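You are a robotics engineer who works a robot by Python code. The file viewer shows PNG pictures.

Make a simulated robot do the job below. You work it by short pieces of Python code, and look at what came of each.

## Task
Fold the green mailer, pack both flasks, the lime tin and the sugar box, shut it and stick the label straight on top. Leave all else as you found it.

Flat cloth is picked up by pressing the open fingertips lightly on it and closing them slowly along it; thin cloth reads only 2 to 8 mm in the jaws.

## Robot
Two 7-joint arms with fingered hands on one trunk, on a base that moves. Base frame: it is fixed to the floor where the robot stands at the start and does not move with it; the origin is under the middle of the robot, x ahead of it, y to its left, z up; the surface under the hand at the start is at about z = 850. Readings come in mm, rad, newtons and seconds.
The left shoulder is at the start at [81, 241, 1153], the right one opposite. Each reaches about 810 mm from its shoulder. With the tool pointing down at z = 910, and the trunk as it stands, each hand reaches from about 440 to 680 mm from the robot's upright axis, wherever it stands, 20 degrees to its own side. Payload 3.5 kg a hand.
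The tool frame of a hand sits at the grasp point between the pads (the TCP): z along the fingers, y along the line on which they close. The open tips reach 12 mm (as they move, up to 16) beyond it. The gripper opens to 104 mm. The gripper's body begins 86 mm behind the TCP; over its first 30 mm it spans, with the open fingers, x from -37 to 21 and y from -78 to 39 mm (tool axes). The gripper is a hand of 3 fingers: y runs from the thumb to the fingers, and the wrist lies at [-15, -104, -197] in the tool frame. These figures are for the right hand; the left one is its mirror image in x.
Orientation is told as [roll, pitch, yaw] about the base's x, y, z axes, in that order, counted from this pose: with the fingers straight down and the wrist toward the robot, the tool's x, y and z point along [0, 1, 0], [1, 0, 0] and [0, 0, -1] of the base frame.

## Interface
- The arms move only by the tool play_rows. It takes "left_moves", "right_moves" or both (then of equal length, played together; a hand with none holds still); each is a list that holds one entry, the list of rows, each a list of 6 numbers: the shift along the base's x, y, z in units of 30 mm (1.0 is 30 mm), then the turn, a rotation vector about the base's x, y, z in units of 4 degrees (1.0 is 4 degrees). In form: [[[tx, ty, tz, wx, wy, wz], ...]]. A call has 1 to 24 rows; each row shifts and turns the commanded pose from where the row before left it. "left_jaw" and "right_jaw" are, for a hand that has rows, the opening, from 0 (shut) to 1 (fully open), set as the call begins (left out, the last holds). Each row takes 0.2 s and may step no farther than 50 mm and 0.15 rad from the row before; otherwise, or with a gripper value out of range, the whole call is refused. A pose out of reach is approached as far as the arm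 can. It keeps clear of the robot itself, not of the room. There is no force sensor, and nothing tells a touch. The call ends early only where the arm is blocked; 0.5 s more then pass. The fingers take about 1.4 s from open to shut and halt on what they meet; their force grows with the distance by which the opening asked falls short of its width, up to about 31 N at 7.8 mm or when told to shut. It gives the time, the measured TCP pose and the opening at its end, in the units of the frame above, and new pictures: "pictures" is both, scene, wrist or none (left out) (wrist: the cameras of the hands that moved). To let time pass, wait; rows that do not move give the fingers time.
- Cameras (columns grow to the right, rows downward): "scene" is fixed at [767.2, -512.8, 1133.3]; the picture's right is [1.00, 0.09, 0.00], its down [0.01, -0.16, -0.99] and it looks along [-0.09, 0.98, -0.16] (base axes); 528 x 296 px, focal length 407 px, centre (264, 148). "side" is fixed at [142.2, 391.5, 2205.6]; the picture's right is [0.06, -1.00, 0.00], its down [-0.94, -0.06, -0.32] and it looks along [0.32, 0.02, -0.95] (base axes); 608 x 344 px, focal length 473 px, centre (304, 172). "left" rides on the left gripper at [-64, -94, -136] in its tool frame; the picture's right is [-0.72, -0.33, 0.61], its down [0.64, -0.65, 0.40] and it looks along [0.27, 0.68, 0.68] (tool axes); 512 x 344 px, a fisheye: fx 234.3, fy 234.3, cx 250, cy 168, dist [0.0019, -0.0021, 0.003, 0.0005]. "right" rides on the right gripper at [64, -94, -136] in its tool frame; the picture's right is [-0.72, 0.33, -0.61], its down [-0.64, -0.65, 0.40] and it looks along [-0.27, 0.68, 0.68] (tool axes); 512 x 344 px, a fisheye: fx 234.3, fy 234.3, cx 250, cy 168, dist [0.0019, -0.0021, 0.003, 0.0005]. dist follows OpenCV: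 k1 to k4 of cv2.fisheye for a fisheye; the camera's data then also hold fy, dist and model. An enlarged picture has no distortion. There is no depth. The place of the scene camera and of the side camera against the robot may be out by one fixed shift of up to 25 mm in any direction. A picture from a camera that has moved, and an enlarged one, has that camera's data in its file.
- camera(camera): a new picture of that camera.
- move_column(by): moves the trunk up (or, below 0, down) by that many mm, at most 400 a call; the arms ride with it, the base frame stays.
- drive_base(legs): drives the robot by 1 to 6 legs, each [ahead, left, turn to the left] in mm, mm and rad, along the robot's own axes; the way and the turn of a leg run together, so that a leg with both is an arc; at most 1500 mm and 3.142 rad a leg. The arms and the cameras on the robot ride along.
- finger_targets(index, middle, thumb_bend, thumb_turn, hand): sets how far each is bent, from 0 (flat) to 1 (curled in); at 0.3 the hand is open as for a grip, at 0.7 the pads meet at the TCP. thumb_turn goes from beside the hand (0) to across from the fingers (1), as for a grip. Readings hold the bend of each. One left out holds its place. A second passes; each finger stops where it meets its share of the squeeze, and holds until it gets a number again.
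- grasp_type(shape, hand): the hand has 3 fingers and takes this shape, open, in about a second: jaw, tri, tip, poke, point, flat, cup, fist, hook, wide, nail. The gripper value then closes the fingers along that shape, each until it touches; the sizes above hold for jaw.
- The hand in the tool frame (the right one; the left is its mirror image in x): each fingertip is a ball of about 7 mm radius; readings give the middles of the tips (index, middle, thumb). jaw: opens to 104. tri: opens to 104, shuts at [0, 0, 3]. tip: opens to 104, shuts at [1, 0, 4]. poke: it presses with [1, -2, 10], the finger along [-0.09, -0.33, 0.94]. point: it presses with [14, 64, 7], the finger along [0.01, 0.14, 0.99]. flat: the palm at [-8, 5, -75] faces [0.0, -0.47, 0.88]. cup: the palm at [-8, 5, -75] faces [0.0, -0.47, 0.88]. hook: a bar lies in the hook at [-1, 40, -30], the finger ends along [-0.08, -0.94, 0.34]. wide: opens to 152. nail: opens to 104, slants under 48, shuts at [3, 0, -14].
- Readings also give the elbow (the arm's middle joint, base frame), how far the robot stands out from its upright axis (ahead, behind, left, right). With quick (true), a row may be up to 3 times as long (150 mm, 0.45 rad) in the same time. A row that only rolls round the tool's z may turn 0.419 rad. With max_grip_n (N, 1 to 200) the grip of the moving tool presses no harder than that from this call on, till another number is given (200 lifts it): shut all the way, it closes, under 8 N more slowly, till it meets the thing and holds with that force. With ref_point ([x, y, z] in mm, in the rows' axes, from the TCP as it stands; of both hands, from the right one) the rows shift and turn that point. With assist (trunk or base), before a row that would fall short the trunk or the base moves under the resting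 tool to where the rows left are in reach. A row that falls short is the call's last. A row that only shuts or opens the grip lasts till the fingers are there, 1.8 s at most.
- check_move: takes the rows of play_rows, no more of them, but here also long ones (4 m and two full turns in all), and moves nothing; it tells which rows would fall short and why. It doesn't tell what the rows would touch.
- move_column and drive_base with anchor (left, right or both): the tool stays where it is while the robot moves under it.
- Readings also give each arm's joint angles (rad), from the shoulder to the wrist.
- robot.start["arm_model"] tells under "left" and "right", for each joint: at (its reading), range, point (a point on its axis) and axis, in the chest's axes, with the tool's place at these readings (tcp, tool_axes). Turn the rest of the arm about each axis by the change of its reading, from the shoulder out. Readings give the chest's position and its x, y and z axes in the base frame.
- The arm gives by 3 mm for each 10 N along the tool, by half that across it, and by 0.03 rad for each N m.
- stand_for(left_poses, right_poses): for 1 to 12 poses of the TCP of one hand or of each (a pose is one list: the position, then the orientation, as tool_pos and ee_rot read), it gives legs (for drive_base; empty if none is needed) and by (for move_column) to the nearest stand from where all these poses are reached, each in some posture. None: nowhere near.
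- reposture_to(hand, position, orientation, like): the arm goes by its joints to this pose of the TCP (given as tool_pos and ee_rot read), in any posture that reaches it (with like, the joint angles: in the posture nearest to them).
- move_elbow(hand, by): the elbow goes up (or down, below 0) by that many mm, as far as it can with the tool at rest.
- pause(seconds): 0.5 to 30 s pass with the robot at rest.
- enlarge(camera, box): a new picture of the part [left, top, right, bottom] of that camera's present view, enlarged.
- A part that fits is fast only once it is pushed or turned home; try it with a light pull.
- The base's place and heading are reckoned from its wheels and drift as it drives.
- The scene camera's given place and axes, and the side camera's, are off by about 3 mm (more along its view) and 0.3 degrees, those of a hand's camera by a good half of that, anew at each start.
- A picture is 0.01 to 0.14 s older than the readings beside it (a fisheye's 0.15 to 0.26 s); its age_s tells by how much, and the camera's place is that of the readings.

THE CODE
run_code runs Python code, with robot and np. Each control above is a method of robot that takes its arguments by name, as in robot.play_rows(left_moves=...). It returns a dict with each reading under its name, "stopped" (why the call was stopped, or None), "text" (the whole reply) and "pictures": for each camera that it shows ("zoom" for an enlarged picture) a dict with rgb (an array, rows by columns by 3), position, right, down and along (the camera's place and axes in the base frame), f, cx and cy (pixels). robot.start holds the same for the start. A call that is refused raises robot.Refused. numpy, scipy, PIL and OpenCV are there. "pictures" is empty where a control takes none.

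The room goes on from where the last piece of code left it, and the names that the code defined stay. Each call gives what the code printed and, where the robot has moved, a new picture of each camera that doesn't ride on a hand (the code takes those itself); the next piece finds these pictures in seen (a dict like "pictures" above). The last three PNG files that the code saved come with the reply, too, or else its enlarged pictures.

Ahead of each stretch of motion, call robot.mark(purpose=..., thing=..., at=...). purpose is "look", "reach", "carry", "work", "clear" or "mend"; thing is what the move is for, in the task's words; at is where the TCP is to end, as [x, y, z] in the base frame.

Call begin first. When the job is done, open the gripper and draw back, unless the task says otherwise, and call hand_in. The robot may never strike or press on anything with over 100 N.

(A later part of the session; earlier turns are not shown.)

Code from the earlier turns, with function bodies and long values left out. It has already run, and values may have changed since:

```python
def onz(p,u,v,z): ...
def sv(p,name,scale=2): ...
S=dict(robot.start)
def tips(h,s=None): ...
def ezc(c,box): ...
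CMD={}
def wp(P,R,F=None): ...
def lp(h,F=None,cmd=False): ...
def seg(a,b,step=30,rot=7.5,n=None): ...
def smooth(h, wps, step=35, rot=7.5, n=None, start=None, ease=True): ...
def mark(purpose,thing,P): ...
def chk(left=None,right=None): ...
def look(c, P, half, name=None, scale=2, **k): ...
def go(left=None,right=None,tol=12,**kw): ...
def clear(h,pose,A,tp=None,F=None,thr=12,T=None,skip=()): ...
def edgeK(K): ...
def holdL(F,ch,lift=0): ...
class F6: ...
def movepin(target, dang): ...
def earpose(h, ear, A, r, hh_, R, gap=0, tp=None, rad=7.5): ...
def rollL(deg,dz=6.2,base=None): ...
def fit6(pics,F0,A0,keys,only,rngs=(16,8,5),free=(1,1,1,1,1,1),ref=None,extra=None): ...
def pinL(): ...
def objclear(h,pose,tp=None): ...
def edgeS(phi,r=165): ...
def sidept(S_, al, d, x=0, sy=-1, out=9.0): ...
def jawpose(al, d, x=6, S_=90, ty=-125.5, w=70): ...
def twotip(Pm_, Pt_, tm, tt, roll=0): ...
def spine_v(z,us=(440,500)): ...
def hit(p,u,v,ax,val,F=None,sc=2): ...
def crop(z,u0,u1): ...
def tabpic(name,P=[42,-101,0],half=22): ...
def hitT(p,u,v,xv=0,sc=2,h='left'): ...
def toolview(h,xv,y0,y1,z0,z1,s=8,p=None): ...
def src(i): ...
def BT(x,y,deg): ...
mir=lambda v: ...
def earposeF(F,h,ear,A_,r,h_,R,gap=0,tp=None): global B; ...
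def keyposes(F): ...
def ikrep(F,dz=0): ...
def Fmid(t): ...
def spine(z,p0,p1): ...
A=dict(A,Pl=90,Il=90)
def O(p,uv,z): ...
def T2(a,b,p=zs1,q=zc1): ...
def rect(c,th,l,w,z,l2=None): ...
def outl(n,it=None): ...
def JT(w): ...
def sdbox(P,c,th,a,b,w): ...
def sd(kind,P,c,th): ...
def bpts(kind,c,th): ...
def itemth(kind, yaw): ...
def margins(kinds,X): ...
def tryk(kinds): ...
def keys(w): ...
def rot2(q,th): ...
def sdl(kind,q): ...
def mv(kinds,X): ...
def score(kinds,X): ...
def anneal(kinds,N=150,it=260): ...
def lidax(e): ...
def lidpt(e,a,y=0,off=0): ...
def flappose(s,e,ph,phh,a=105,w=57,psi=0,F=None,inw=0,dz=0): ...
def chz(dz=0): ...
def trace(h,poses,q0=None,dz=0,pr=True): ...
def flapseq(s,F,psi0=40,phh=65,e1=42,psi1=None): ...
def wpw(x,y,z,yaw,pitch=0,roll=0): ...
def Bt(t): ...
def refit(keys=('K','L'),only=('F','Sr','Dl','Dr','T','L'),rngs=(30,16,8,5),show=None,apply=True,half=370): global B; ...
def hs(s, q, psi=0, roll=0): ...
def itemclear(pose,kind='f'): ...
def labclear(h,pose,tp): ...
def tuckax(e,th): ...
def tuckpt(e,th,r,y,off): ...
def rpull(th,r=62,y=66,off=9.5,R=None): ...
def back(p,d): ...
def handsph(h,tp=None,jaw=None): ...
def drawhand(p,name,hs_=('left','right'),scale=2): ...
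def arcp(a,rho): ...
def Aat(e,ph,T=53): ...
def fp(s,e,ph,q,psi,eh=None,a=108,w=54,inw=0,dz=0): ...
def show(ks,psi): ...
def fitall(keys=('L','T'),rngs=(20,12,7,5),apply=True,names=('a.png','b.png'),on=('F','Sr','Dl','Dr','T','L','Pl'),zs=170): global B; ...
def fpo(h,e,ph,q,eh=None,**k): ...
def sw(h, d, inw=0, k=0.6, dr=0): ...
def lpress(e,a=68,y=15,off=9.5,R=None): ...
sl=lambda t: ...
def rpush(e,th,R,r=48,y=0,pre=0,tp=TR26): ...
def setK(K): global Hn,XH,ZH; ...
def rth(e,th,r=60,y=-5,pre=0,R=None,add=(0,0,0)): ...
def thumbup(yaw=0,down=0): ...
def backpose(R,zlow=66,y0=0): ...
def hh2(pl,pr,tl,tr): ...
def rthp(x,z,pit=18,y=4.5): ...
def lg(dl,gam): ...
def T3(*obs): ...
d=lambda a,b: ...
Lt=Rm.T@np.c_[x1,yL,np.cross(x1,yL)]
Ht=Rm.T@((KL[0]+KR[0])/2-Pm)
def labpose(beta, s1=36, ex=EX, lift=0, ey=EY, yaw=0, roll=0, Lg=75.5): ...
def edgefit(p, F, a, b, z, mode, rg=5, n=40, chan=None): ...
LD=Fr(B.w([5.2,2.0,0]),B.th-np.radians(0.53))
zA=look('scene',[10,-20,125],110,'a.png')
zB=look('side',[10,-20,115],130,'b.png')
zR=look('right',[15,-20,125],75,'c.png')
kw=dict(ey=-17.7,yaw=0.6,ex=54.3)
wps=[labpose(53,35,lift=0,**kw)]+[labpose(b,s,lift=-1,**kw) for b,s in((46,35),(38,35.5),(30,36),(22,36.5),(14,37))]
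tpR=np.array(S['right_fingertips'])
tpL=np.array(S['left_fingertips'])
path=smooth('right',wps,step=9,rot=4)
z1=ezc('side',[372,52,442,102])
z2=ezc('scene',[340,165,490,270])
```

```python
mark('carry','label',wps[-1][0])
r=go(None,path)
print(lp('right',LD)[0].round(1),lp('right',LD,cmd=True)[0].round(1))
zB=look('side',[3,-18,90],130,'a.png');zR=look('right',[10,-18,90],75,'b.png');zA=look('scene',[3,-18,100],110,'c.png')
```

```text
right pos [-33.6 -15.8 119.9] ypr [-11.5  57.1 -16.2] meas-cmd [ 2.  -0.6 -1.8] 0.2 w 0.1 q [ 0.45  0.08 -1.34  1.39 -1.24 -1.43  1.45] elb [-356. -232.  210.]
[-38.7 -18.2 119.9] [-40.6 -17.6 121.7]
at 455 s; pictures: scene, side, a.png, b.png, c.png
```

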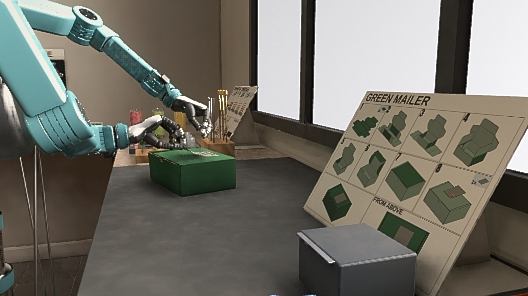

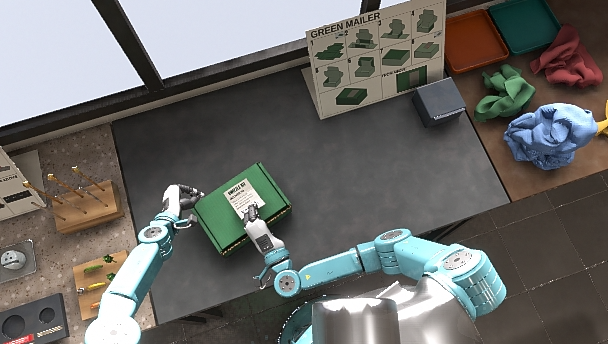

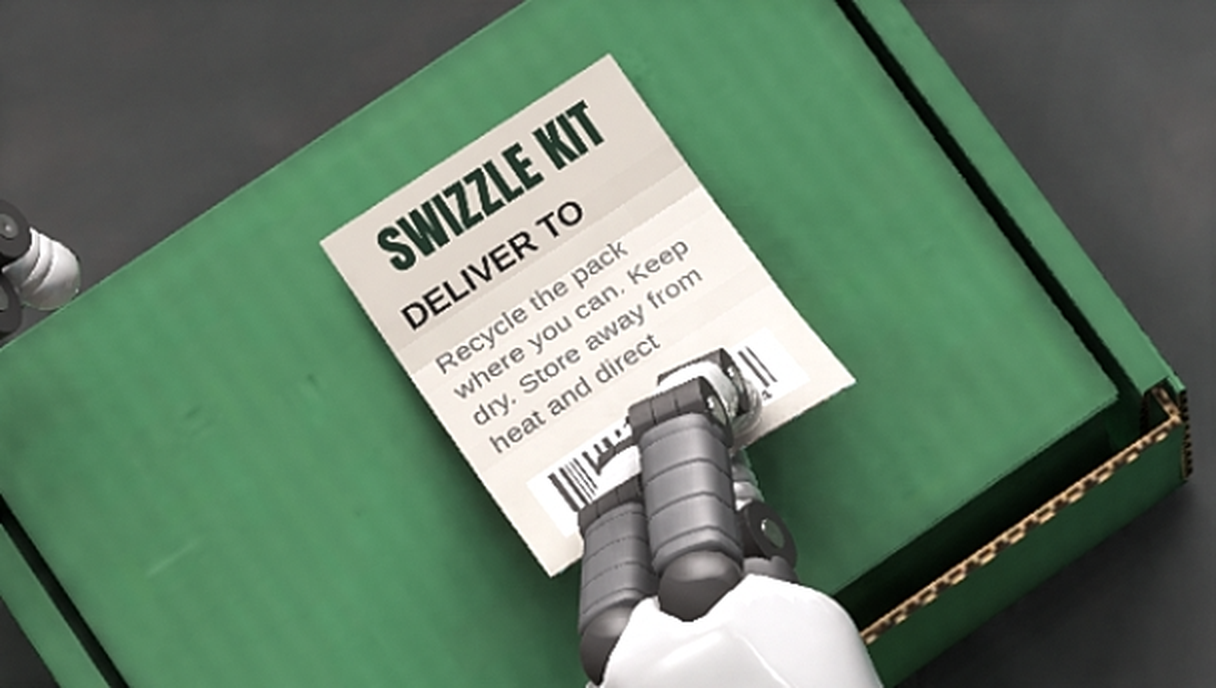

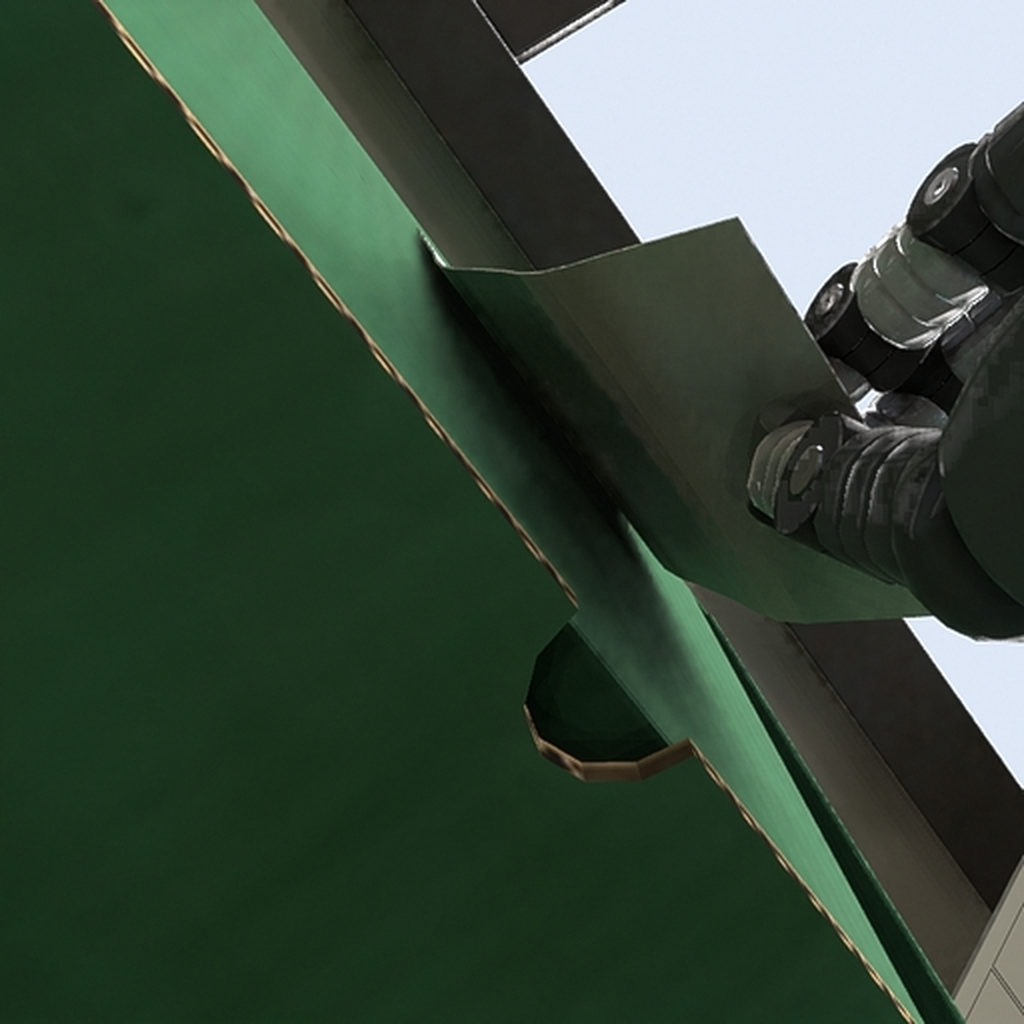

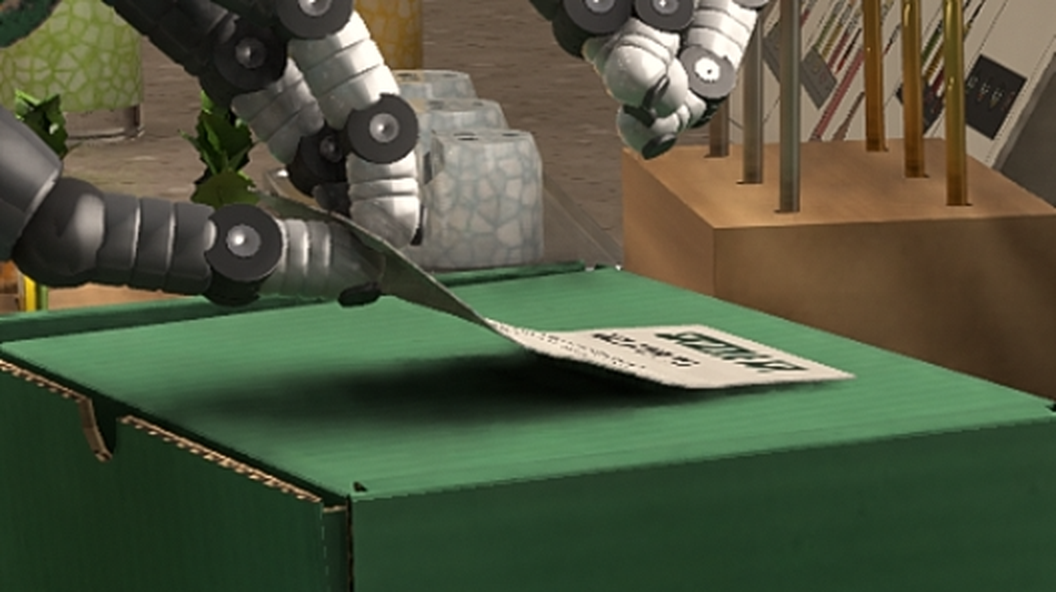

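```python
for n,(u,v) in dict(FL=(320,242),FR=(609,54),ML=(411,373),MR=(700,186)).items(): print(n,LD.l(onz(zB,u/2,v/2,849+84.2)).round(1))
for n,obs in (('FR',[(zB,609,54),(zA,855,377)]),('FL',[(zB,320,242),(zA,700,325)]),('MR',[(zB,700,186),(zA,698,388)]),('NL',[(zB,552,577),(zR,737,217)])):
    X,r=T3(*obs);print(n,LD.l(X).round(1),r)
red=lambda a:a[...,0]
print('far',edgefit(zB,LD,(54,-52),(54,12),84.2,+1,chan=red))
print('left',edgefit(zB,LD,(20,18),(50,18),84.2,-1,chan=red))
print('right',edgefit(zB,LD,(20,-58),(50,-58),84.2,+1,chan=red))
zW=look('side',[0,0,84],250,'a.png')
print('lid back',edgefit(zW,LD,(77,-90),(77,70),83,+1))
print('lid right',edgefit(zW,LD,(-60,-107),(60,-107),83.5,0))
print('lid left',edgefit(zW,LD,(-60,107),(50,107),83.5,0))
print(tpL, S['left_fingertips'])
```

```text
FL [55.5 18.3 84.2]
FR [ 54.7 -57.4  84.2]
ML [18.7 18.3 84.2]
MR [ 17.3 -56.8  84.2]
FR [ 54.5 -57.3  83.9] [0.3, 0.3]
FL [55.5 18.3 83.9] [0.1, 0.1]
MR [ 17.6 -56.9  84.9] [0.5, 0.5]
NL [-47.9  19.  123.1] [0.4, 0.4]
far (-0.71, array([ 55.2, -20. ]), 0.05)
left (-0.67, array([35. , 18.7]), 0.04)
right (-0.43, array([ 35. , -57.5]), 0.04)
lid back (0.02, array([ 76.5, -10. ]), 0.08)
lid right (-0.13, array([   0., -107.]), 0.06)
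lid left (0.02, array([ -5., 107.]), 0.06)
[[-5.7 -4.4  1.7]
 [11.6  3.8  4. ]
 [ 1.9  3.9 -1.4]] [[-5.7, -4.4, 1.7], [11.6, 3.8, 4.0], [1.9, 3.9, -1.4]]
at 455 s; pictures: a.png
```

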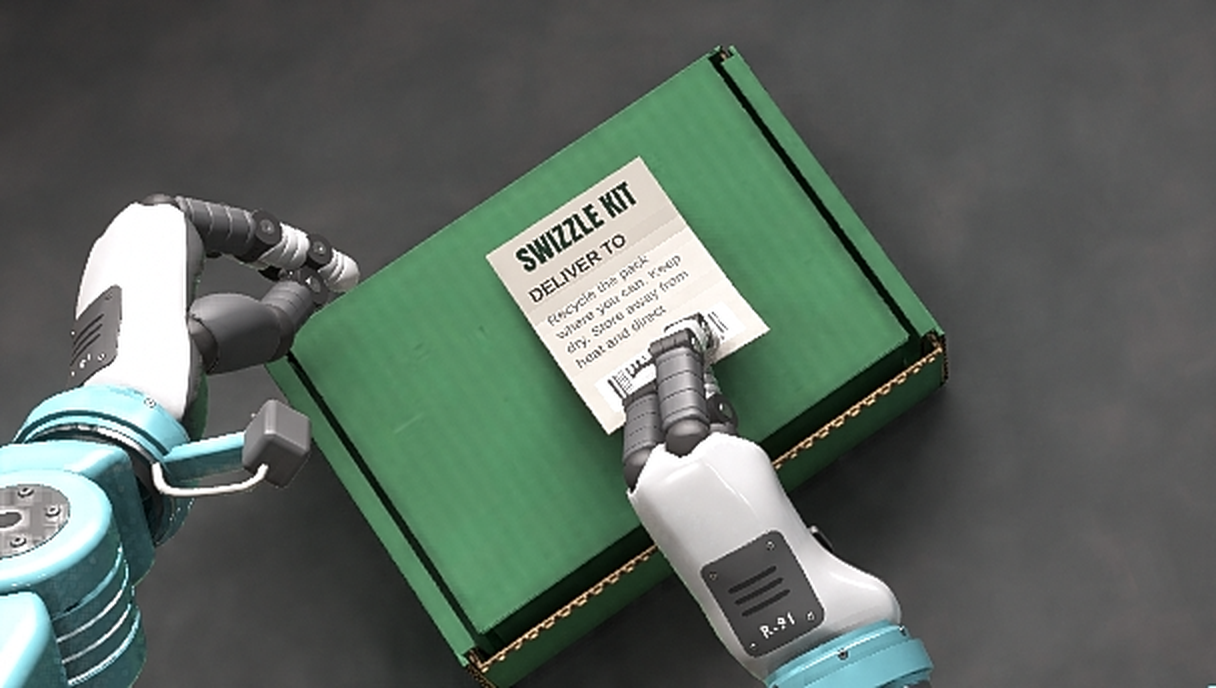

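```python
RLp=CMD['left'][1]
def lpress(x,y,dz,Rw=None,tp=None):
    Rw=RLp if Rw is None else Rw
    t=np.array(S['left_fingertips']) if tp is None else tp
    o=t@Rw.T;i=o[:,2].argmin()
    return LD.w([x,y,84.0+7.3+dz])-o[i],Rw
for x,y in((36,-19),(-2,-19),(-40,-19),(36,-38),(-40,-38)):
    w=lpress(x,y,0);print((x,y),LD.l(w[0]).round(1),clear('left',w,A,tpL,thr=12),hh2(w,CMD['right'],tpL,tpR))
pl=smooth('left',[lpress(42,10,24),lpress(36,-19,10)],step=24)+seg(lpress(36,-19,10),lpress(36,-19,-3.5),4) if False else None
```

```text
(36, -19) [ 32.1 -25.4 101.7] {'L': (6, (5, -4, 1))} (27, [-3.0, -19.0, -46.0], [6.0, 17.0, -1.0])
(-2, -19) [ -5.9 -25.4 101.7] {'L': (6, (5, -4, 1))} (-8, [-2.0, -16.0, -36.0], [6.0, 17.0, -1.0])
(-40, -19) [-43.9 -25.4 101.7] {'L': (6, (5, -4, 1))} (-17, [-2.0, -11.0, -15.0], [0.0, -15.0, -5.0])
(36, -38) [ 32.1 -44.4 101.7] {'L': (6, (5, -4, 1))} (25, [-3.0, -22.0, -57.0], [6.0, 17.0, -1.0])
(-40, -38) [-43.9 -44.4 101.7] {'L': (6, (5, -4, 1))} (-18, [-4.0, -27.0, -84.0], [11.0, 29.0, -53.0])
at 455 s; pictures: none, as the robot has not moved
```

```python
a=lpress(36,-19,7);b=lpress(36,-19,-4)
pl=smooth('left',[lpress(46,12,26),a],step=26,ease=False)+seg(a,b,n=3)+[b]
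for w in pl: print(LD.l(w[0]).round(1),clear('left',w,A,None,thr=10),hh2(w,CMD['right'],None,None)[0])
mark('work','label',b[0])
r=go(pl,None)
print(LD.l(tips('left')).round(1),S['left_fingertips'])
zB=look('side',[3,-18,90],130,'a.png');zA=look('scene',[3,-18,100],110,'c.png')
```

```text
[ 62.   56.  131.6] {} 90
[ 53.   34.3 130.5] {} 71
[ 44.9  13.4 128.6] {} 55
[ 37.9  -6.6 123.1] {} 41
[ 32.1 -25.4 108.7] {'L': (7, (11, 3, 4))} 28
[ 32.1 -25.4 105. ] {'L': (3, (11, 3, 4))} 28
[ 32.1 -25.4 101.4] {'L': (-1, (11, 3, 4))} 27
[ 32.1 -25.4  97.7] {'L': (-4, (11, 3, 4))} 27
[ 32.1 -25.4  97.7] {'L': (-4, (11, 3, 4))} 27
left pos [ 36.8 -25.7 100.2] ypr [ -3.1  -1.3 -38.1] meas-cmd [-0.3 -1.9  2.5] 0.6 w 0.0 q [ 1.43  0.27 -2.14  1.29  0.27 -0.27  2.42] elb [-179.  299.  417.]
[[ 27.1 -32.6 102.5]
 [ 34.9 -20.6  90.7]
 [ 35.9 -25.3 100.1]] [[-5.7, -4.4, 1.7], [11.3, 2.8, 3.1], [1.9, 3.9, -1.4]]
at 457 s; pictures: scene, side, a.png, c.png
```

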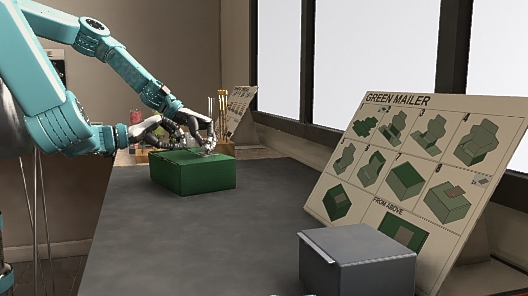

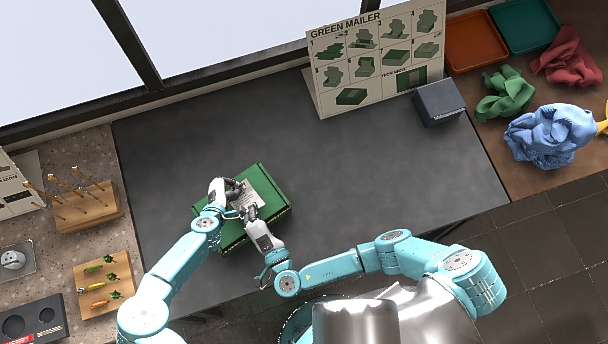

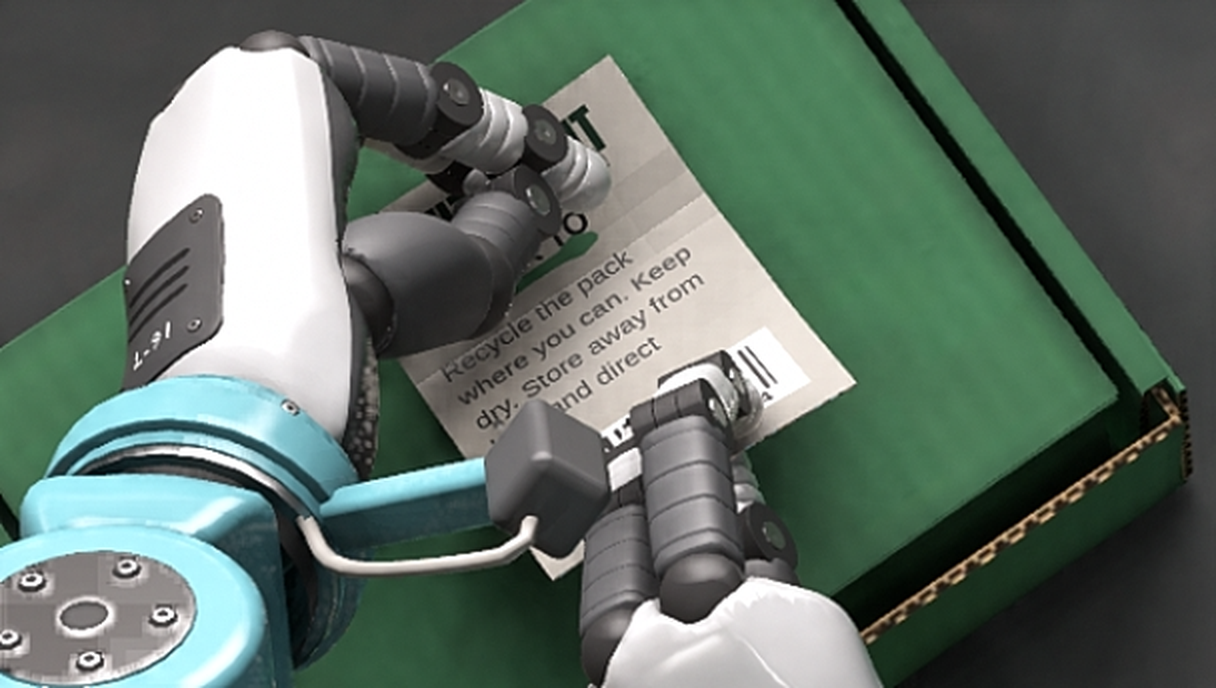

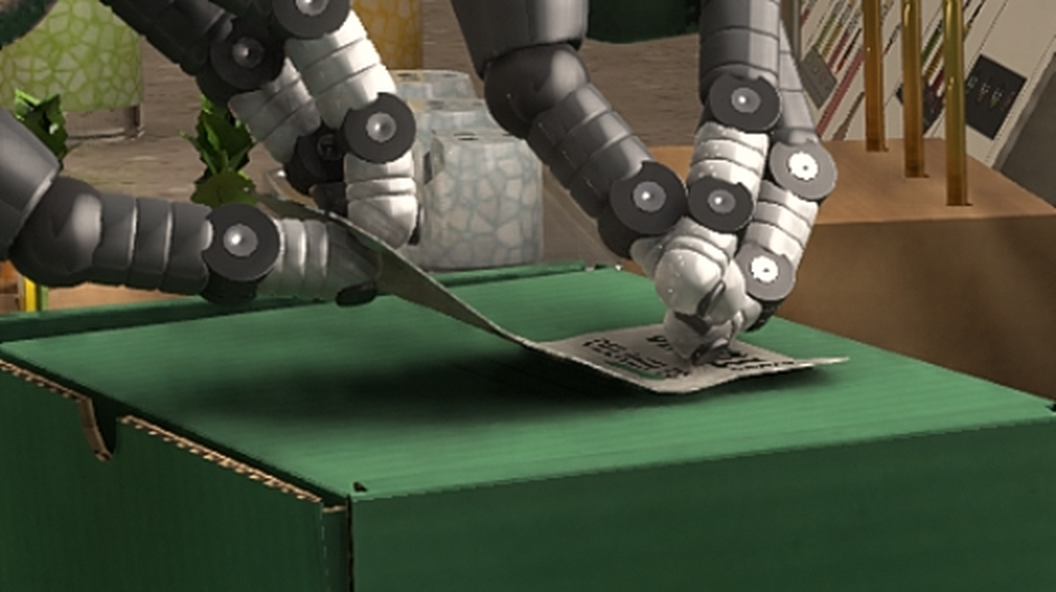

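```python
zA2=look('scene',[30,-18,90],60,'a.png');zL=look('left',[25,-18,86],65,'b.png');zR=look('right',[10,-18,90],55,'c.png')
print(LD.l(onz(zB,560/2,255/2,849+84)).round(1))
X,r=T3((zB,610,55),(zA,848,359));print(LD.l(X).round(1),r)
```

```text
[ 22.2 -23.   84. ]
[ 52.9 -57.   87.8] [0.2, 0.2]
at 457 s; pictures: a.png, b.png, c.png
```

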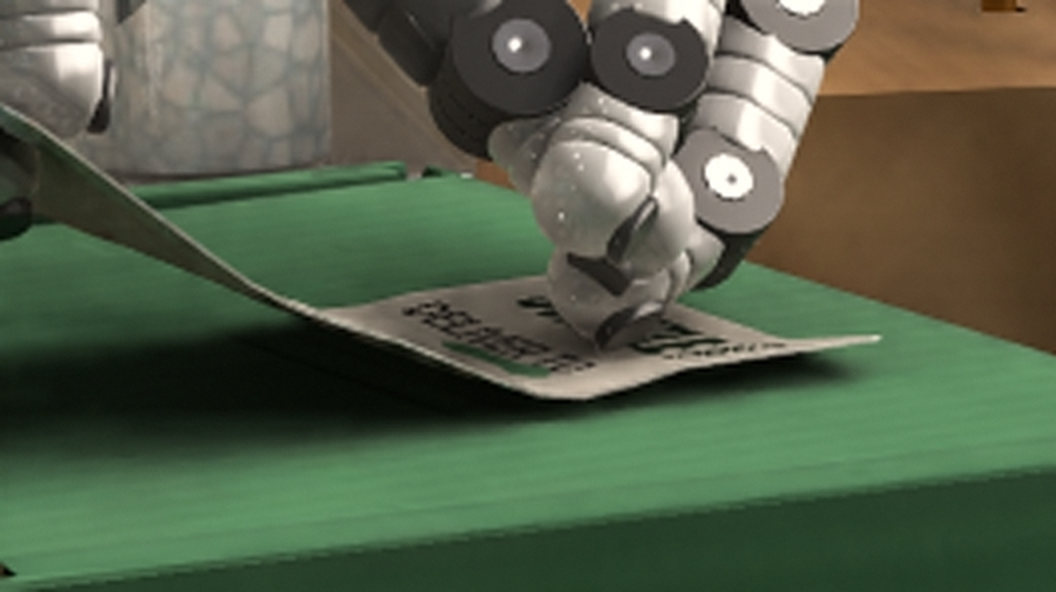

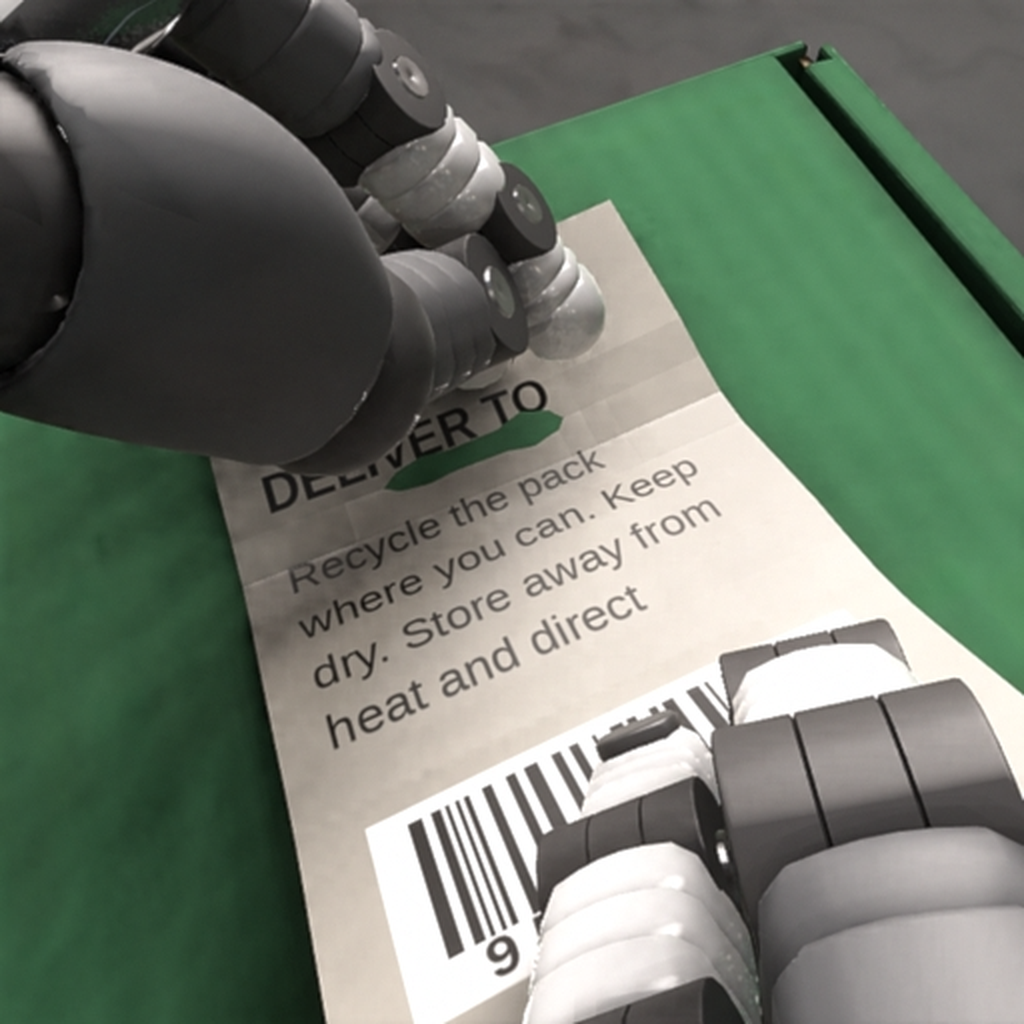

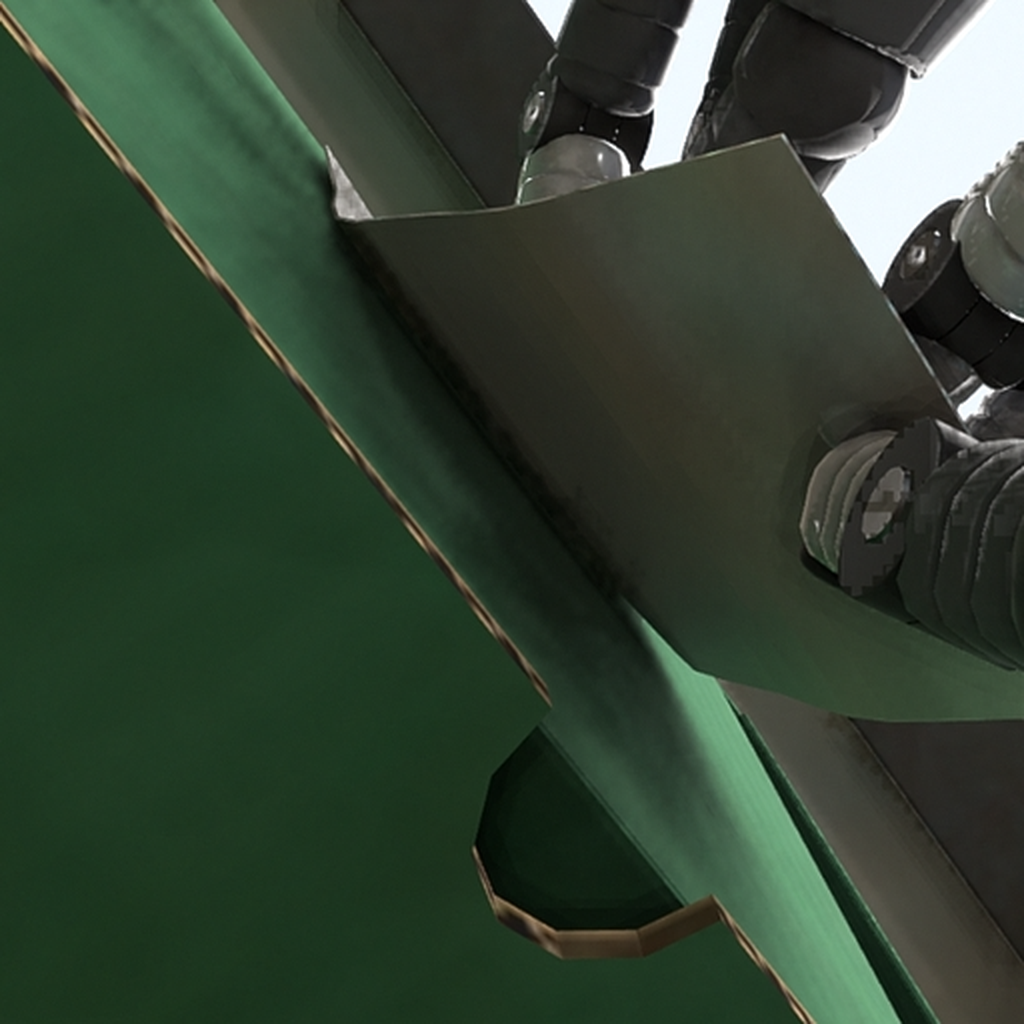

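```python
print({k:S[k] for k in S if 'shape' in k or 'grasp' in k or 'opening' in k or 'grip' in k})
P0,R0=lp('right',LD,cmd=True)
w1=wp(P0+[-3,0,-2],R0,LD);w2=wp(P0+[-28,0,-2],R0,LD);w3=wp(P0+[-58,-4,10],R0,LD)
pr=[CMD['right'],w1]+smooth('right',[w2,w3],step=14,start=w1)
tpo=np.array([[6,17,4],[-11,17,4],[0,-18,3]],float)
for w in pr: print(LD.l(w[0]).round(1),clear('right',w,A,tpo,thr=15),hh2(CMD['left'],w,None,tpo)[0])
print(chk(None,pr))
```

```text
{'left_shape': 'wide', 'right_shape': 'jaw'}
[-40.6 -17.6 121.7] {'L': (12, (0, -29, -13)), 'T': (13, (0, -29, -13))} 20
[-43.6 -17.6 119.7] {'F': (14, (0, -30, -24)), 'L': (10, (0, -29, -13)), 'T': (10, (0, -29, -13))} 23
[-51.7 -17.3 119.7] {'F': (11, (0, -29, -13)), 'L': (10, (0, -29, -13)), 'T': (10, (0, -29, -13))} 30
[-62.8 -17.3 119.7] {'F': (9, (0, -29, -13)), 'L': (11, (0, -23, -5)), 'T': (11, (0, -23, -5))} 41
[-73.6 -18.  120.1] {'F': (11, (0, -23, -5)), 'L': (13, (0, -18, 3)), 'T': (13, (0, -18, 3))} 45
[-84.  -19.1 123.4] {} 46
[-94.2 -20.7 128.9] {} 47
[-98.6 -21.6 131.7] {} 47
every row is in reach
at 457 s; pictures: scene, side
```

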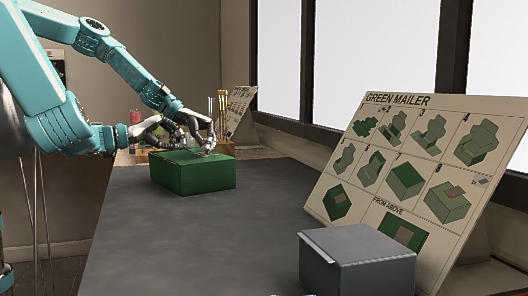

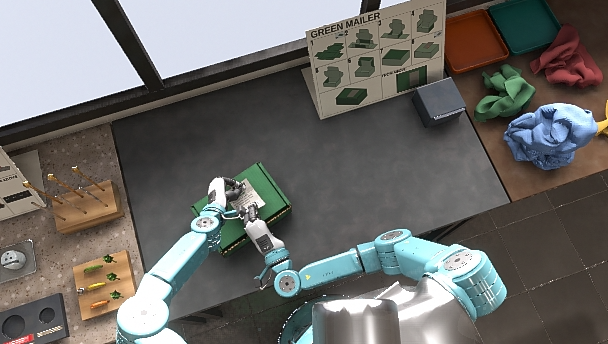

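```python
mark('clear','label',w3[0])
r=go(None,pr,rj=0.19)
zB=look('side',[3,-18,90],130,'a.png');zL=look('left',[0,-18,86],75,'b.png');zA=look('scene',[3,-18,90],95,'c.png')
```

```text
right pos [-94.  -18.9 130.1] ypr [-11.5  57.1 -16.2] meas-cmd [-0.3 -0.2 -1.6] 0.2 w 21.0 q [ 0.36  0.14 -1.41  1.58 -1.3  -1.54  1.36] elb [-382. -251.  204.]
at 460 s; pictures: scene, side, a.png, b.png, c.png
```

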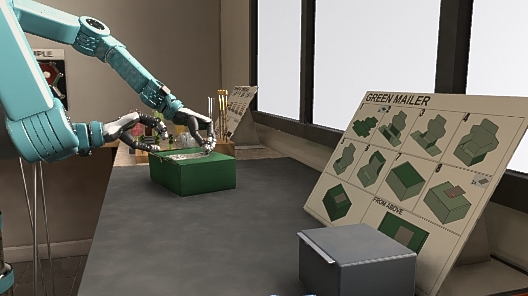

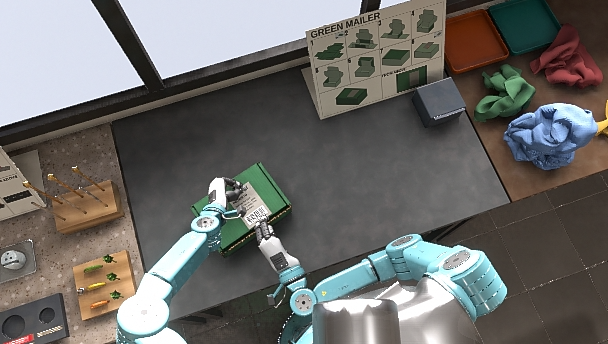

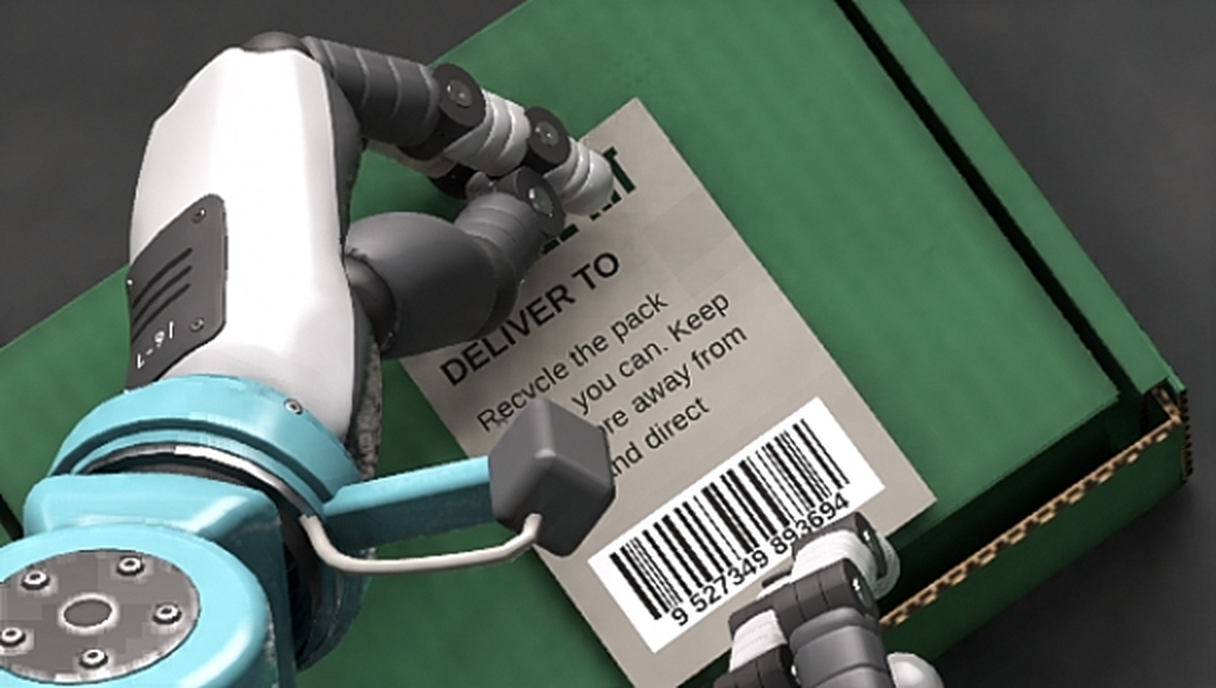

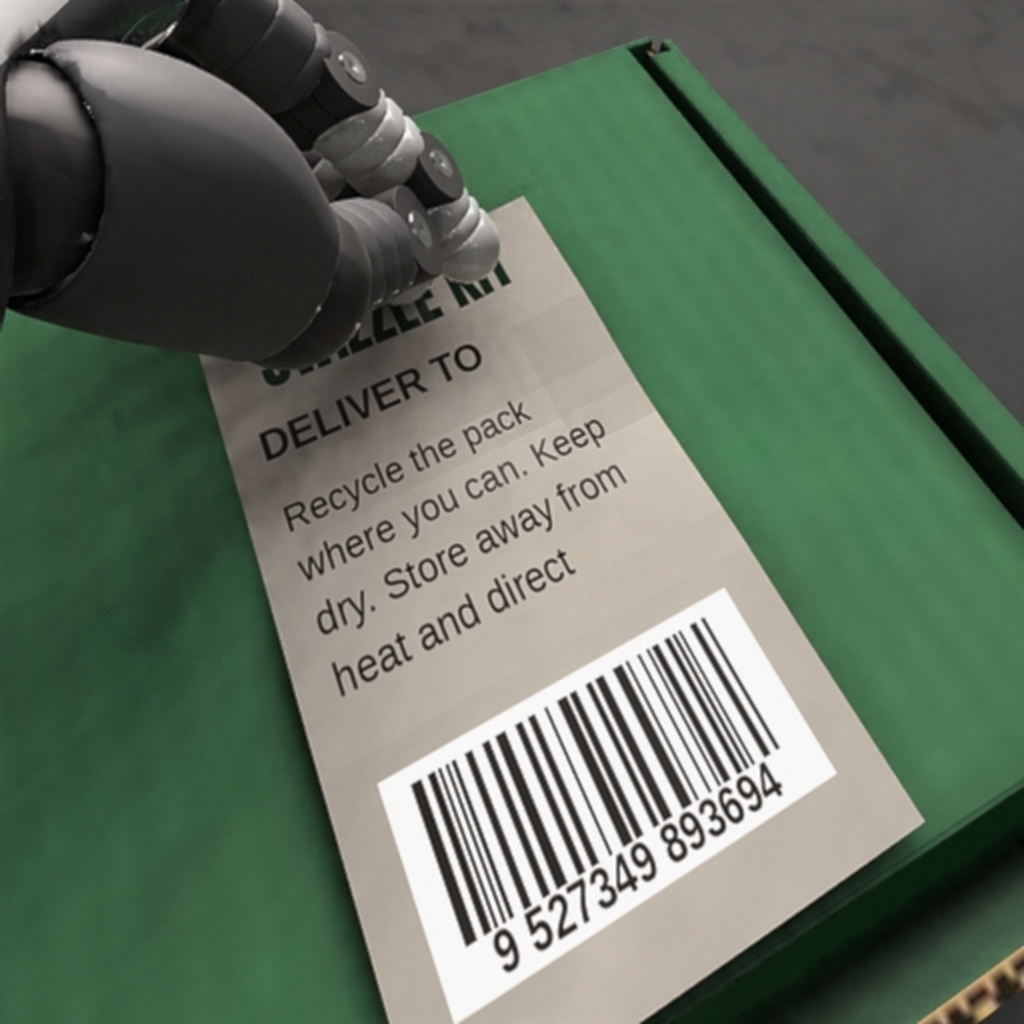

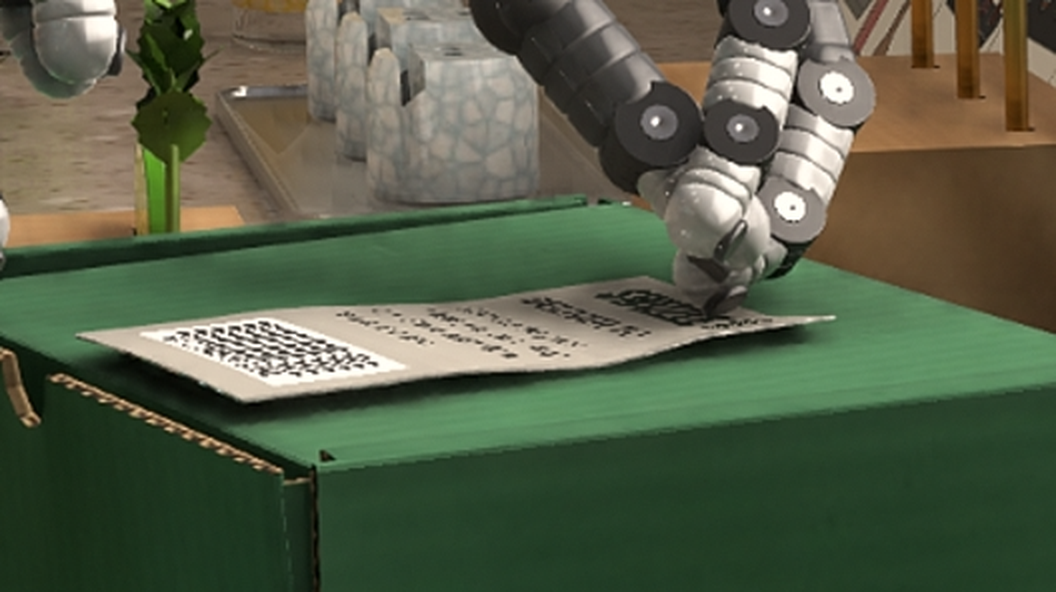

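```python
zB2=look('side',[-15,-18,90],160,'a.png')
for n,obs in (('FR',[(zB,637,97),(zA,835,318)]),('FR',[(zB,637,97),(zL,524,196)]),('NR',[(zB,936,501),(zA,245,402)]),('NR',[(zB,936,501),(zL,925,820)]),('MR',[(zB,722,214),(zL,596,320)])):
    X,r=T3(*obs);print(n,LD.l(X).round(1),r)
print(LD.l(tips('left')).round(1),S['left_fingertips']);print(lp('left',LD)[0]-lp('left',LD,cmd=True)[0])
zR=look('right',[-15,-18,88],70,'b.png');zA2=look('scene',[-15,-18,86],70,'c.png')
```

```text
FR [ 41.8 -56.7  87. ] [0.0, 0.0]
FR [ 44.1 -57.2  80.1] [0.0, 0.0]
NR [-71.7 -58.7  83.8] [0.2, 0.2]
NR [-73.7 -57.1  86.3] [1.8, 1.8]
MR [ 12.  -57.8  75.6] [0.2, 0.2]
[[ 26.6 -32.7 102.2]
 [ 34.3 -20.6  90.4]
 [ 35.3 -25.8  98.7]] [[-5.7, -4.4, 1.7], [11.3, 2.8, 3.1], [2.2, 4.0, -0.3]]
[-0.805 -2.008  2.204]
at 460 s; pictures: a.png, b.png, c.png
```

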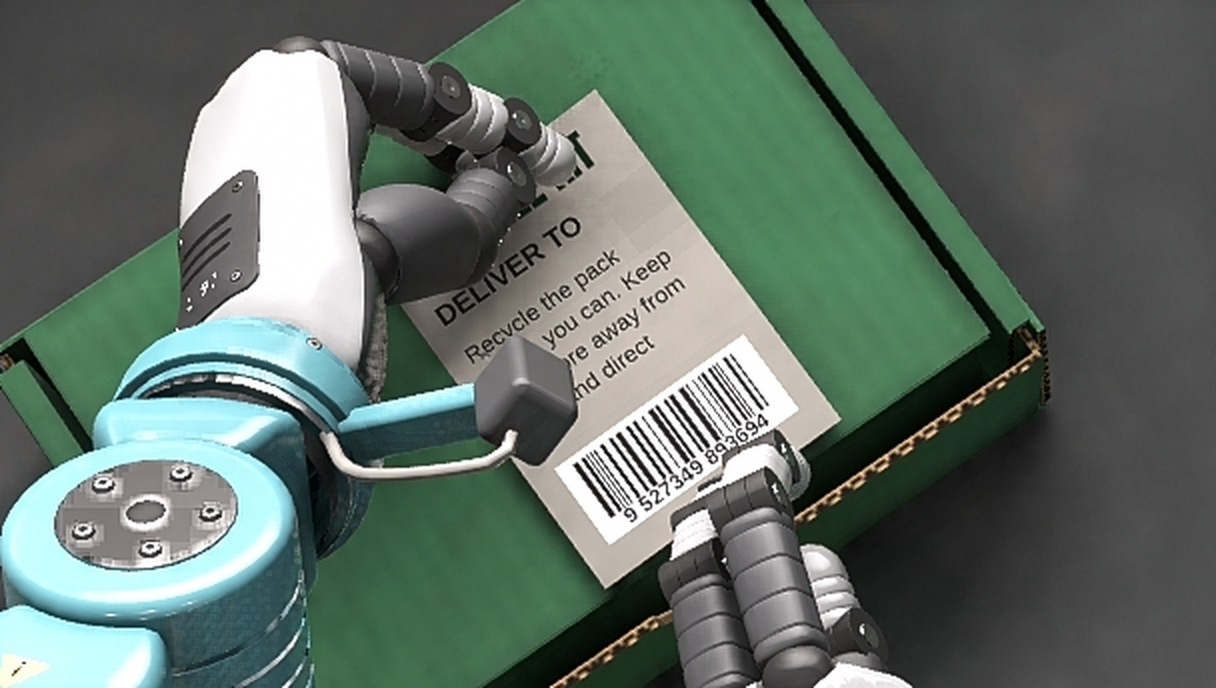

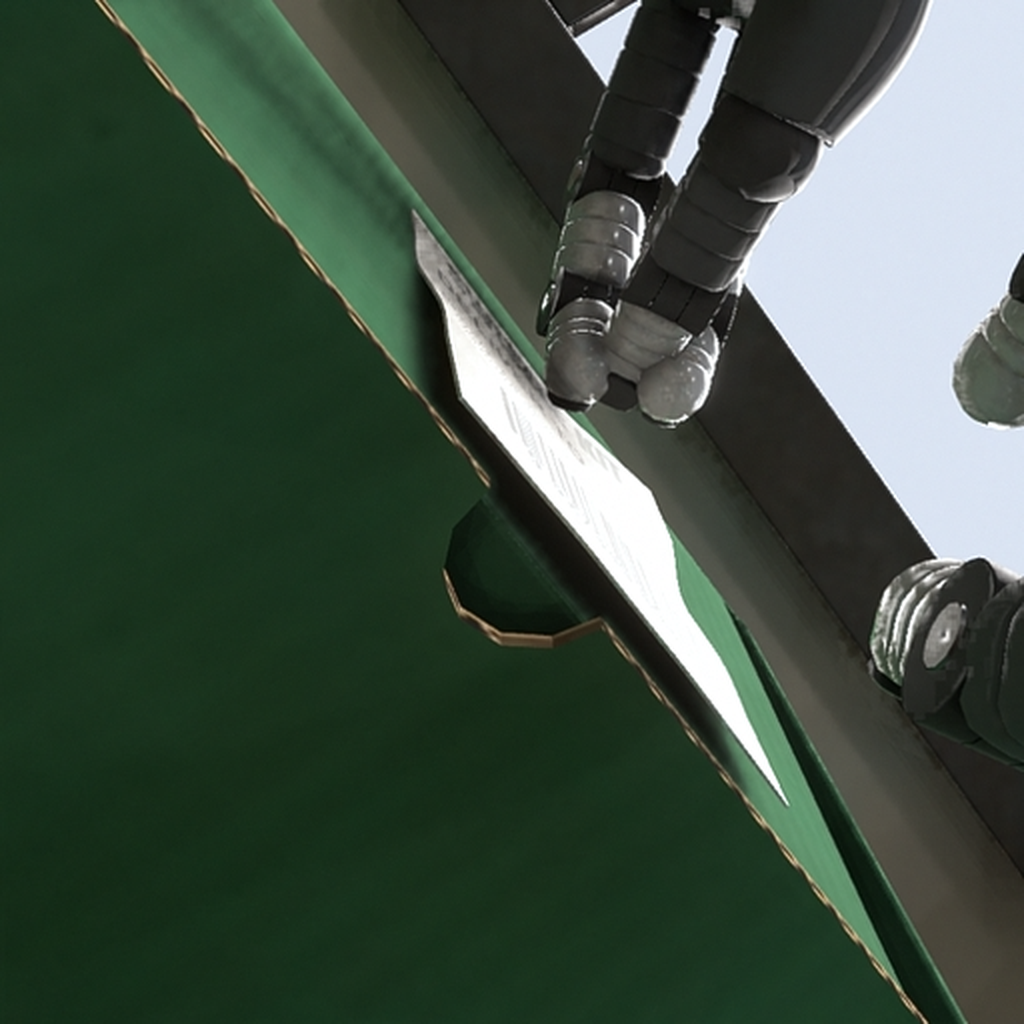

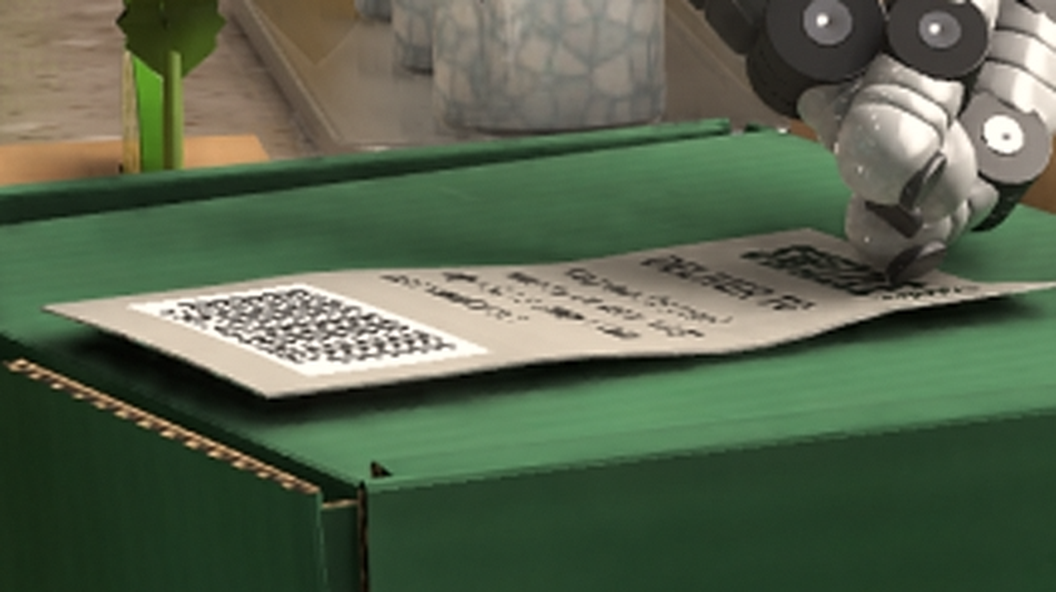

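```python
P0,R0=lp('left',LD,cmd=True)
b=wp(P0+[13.5,0.8,1.0],R0,LD)
mark('mend','label',b[0])
r=go(seg(CMD['left'],b,n=4),None)
print(LD.l(tips('left')).round(1),S['left_fingertips'])
zB=look('side',[-8,-18,90],150,'a.png');zL=look('left',[0,-18,86],75,'b.png');zA=look('scene',[-8,-18,88],85,'c.png')
```

```text
left pos [ 46.  -25.4 100.8] ypr [ -2.9  -1.7 -38. ] meas-cmd [-4.6 -2.3  2.1] 0.3 w 0.0 q [ 1.44  0.24 -2.17  1.23  0.32 -0.22  2.42] elb [-179.  287.  418.]
[[ 36.4 -32.3 103.1]
 [ 44.  -20.2  91.3]
 [ 45.1 -25.3  99.6]] [[-5.7, -4.4, 1.7], [11.3, 2.8, 3.1], [2.2, 4.0, -0.3]]
at 461 s; pictures: scene, side, a.png, b.png, c.png
```

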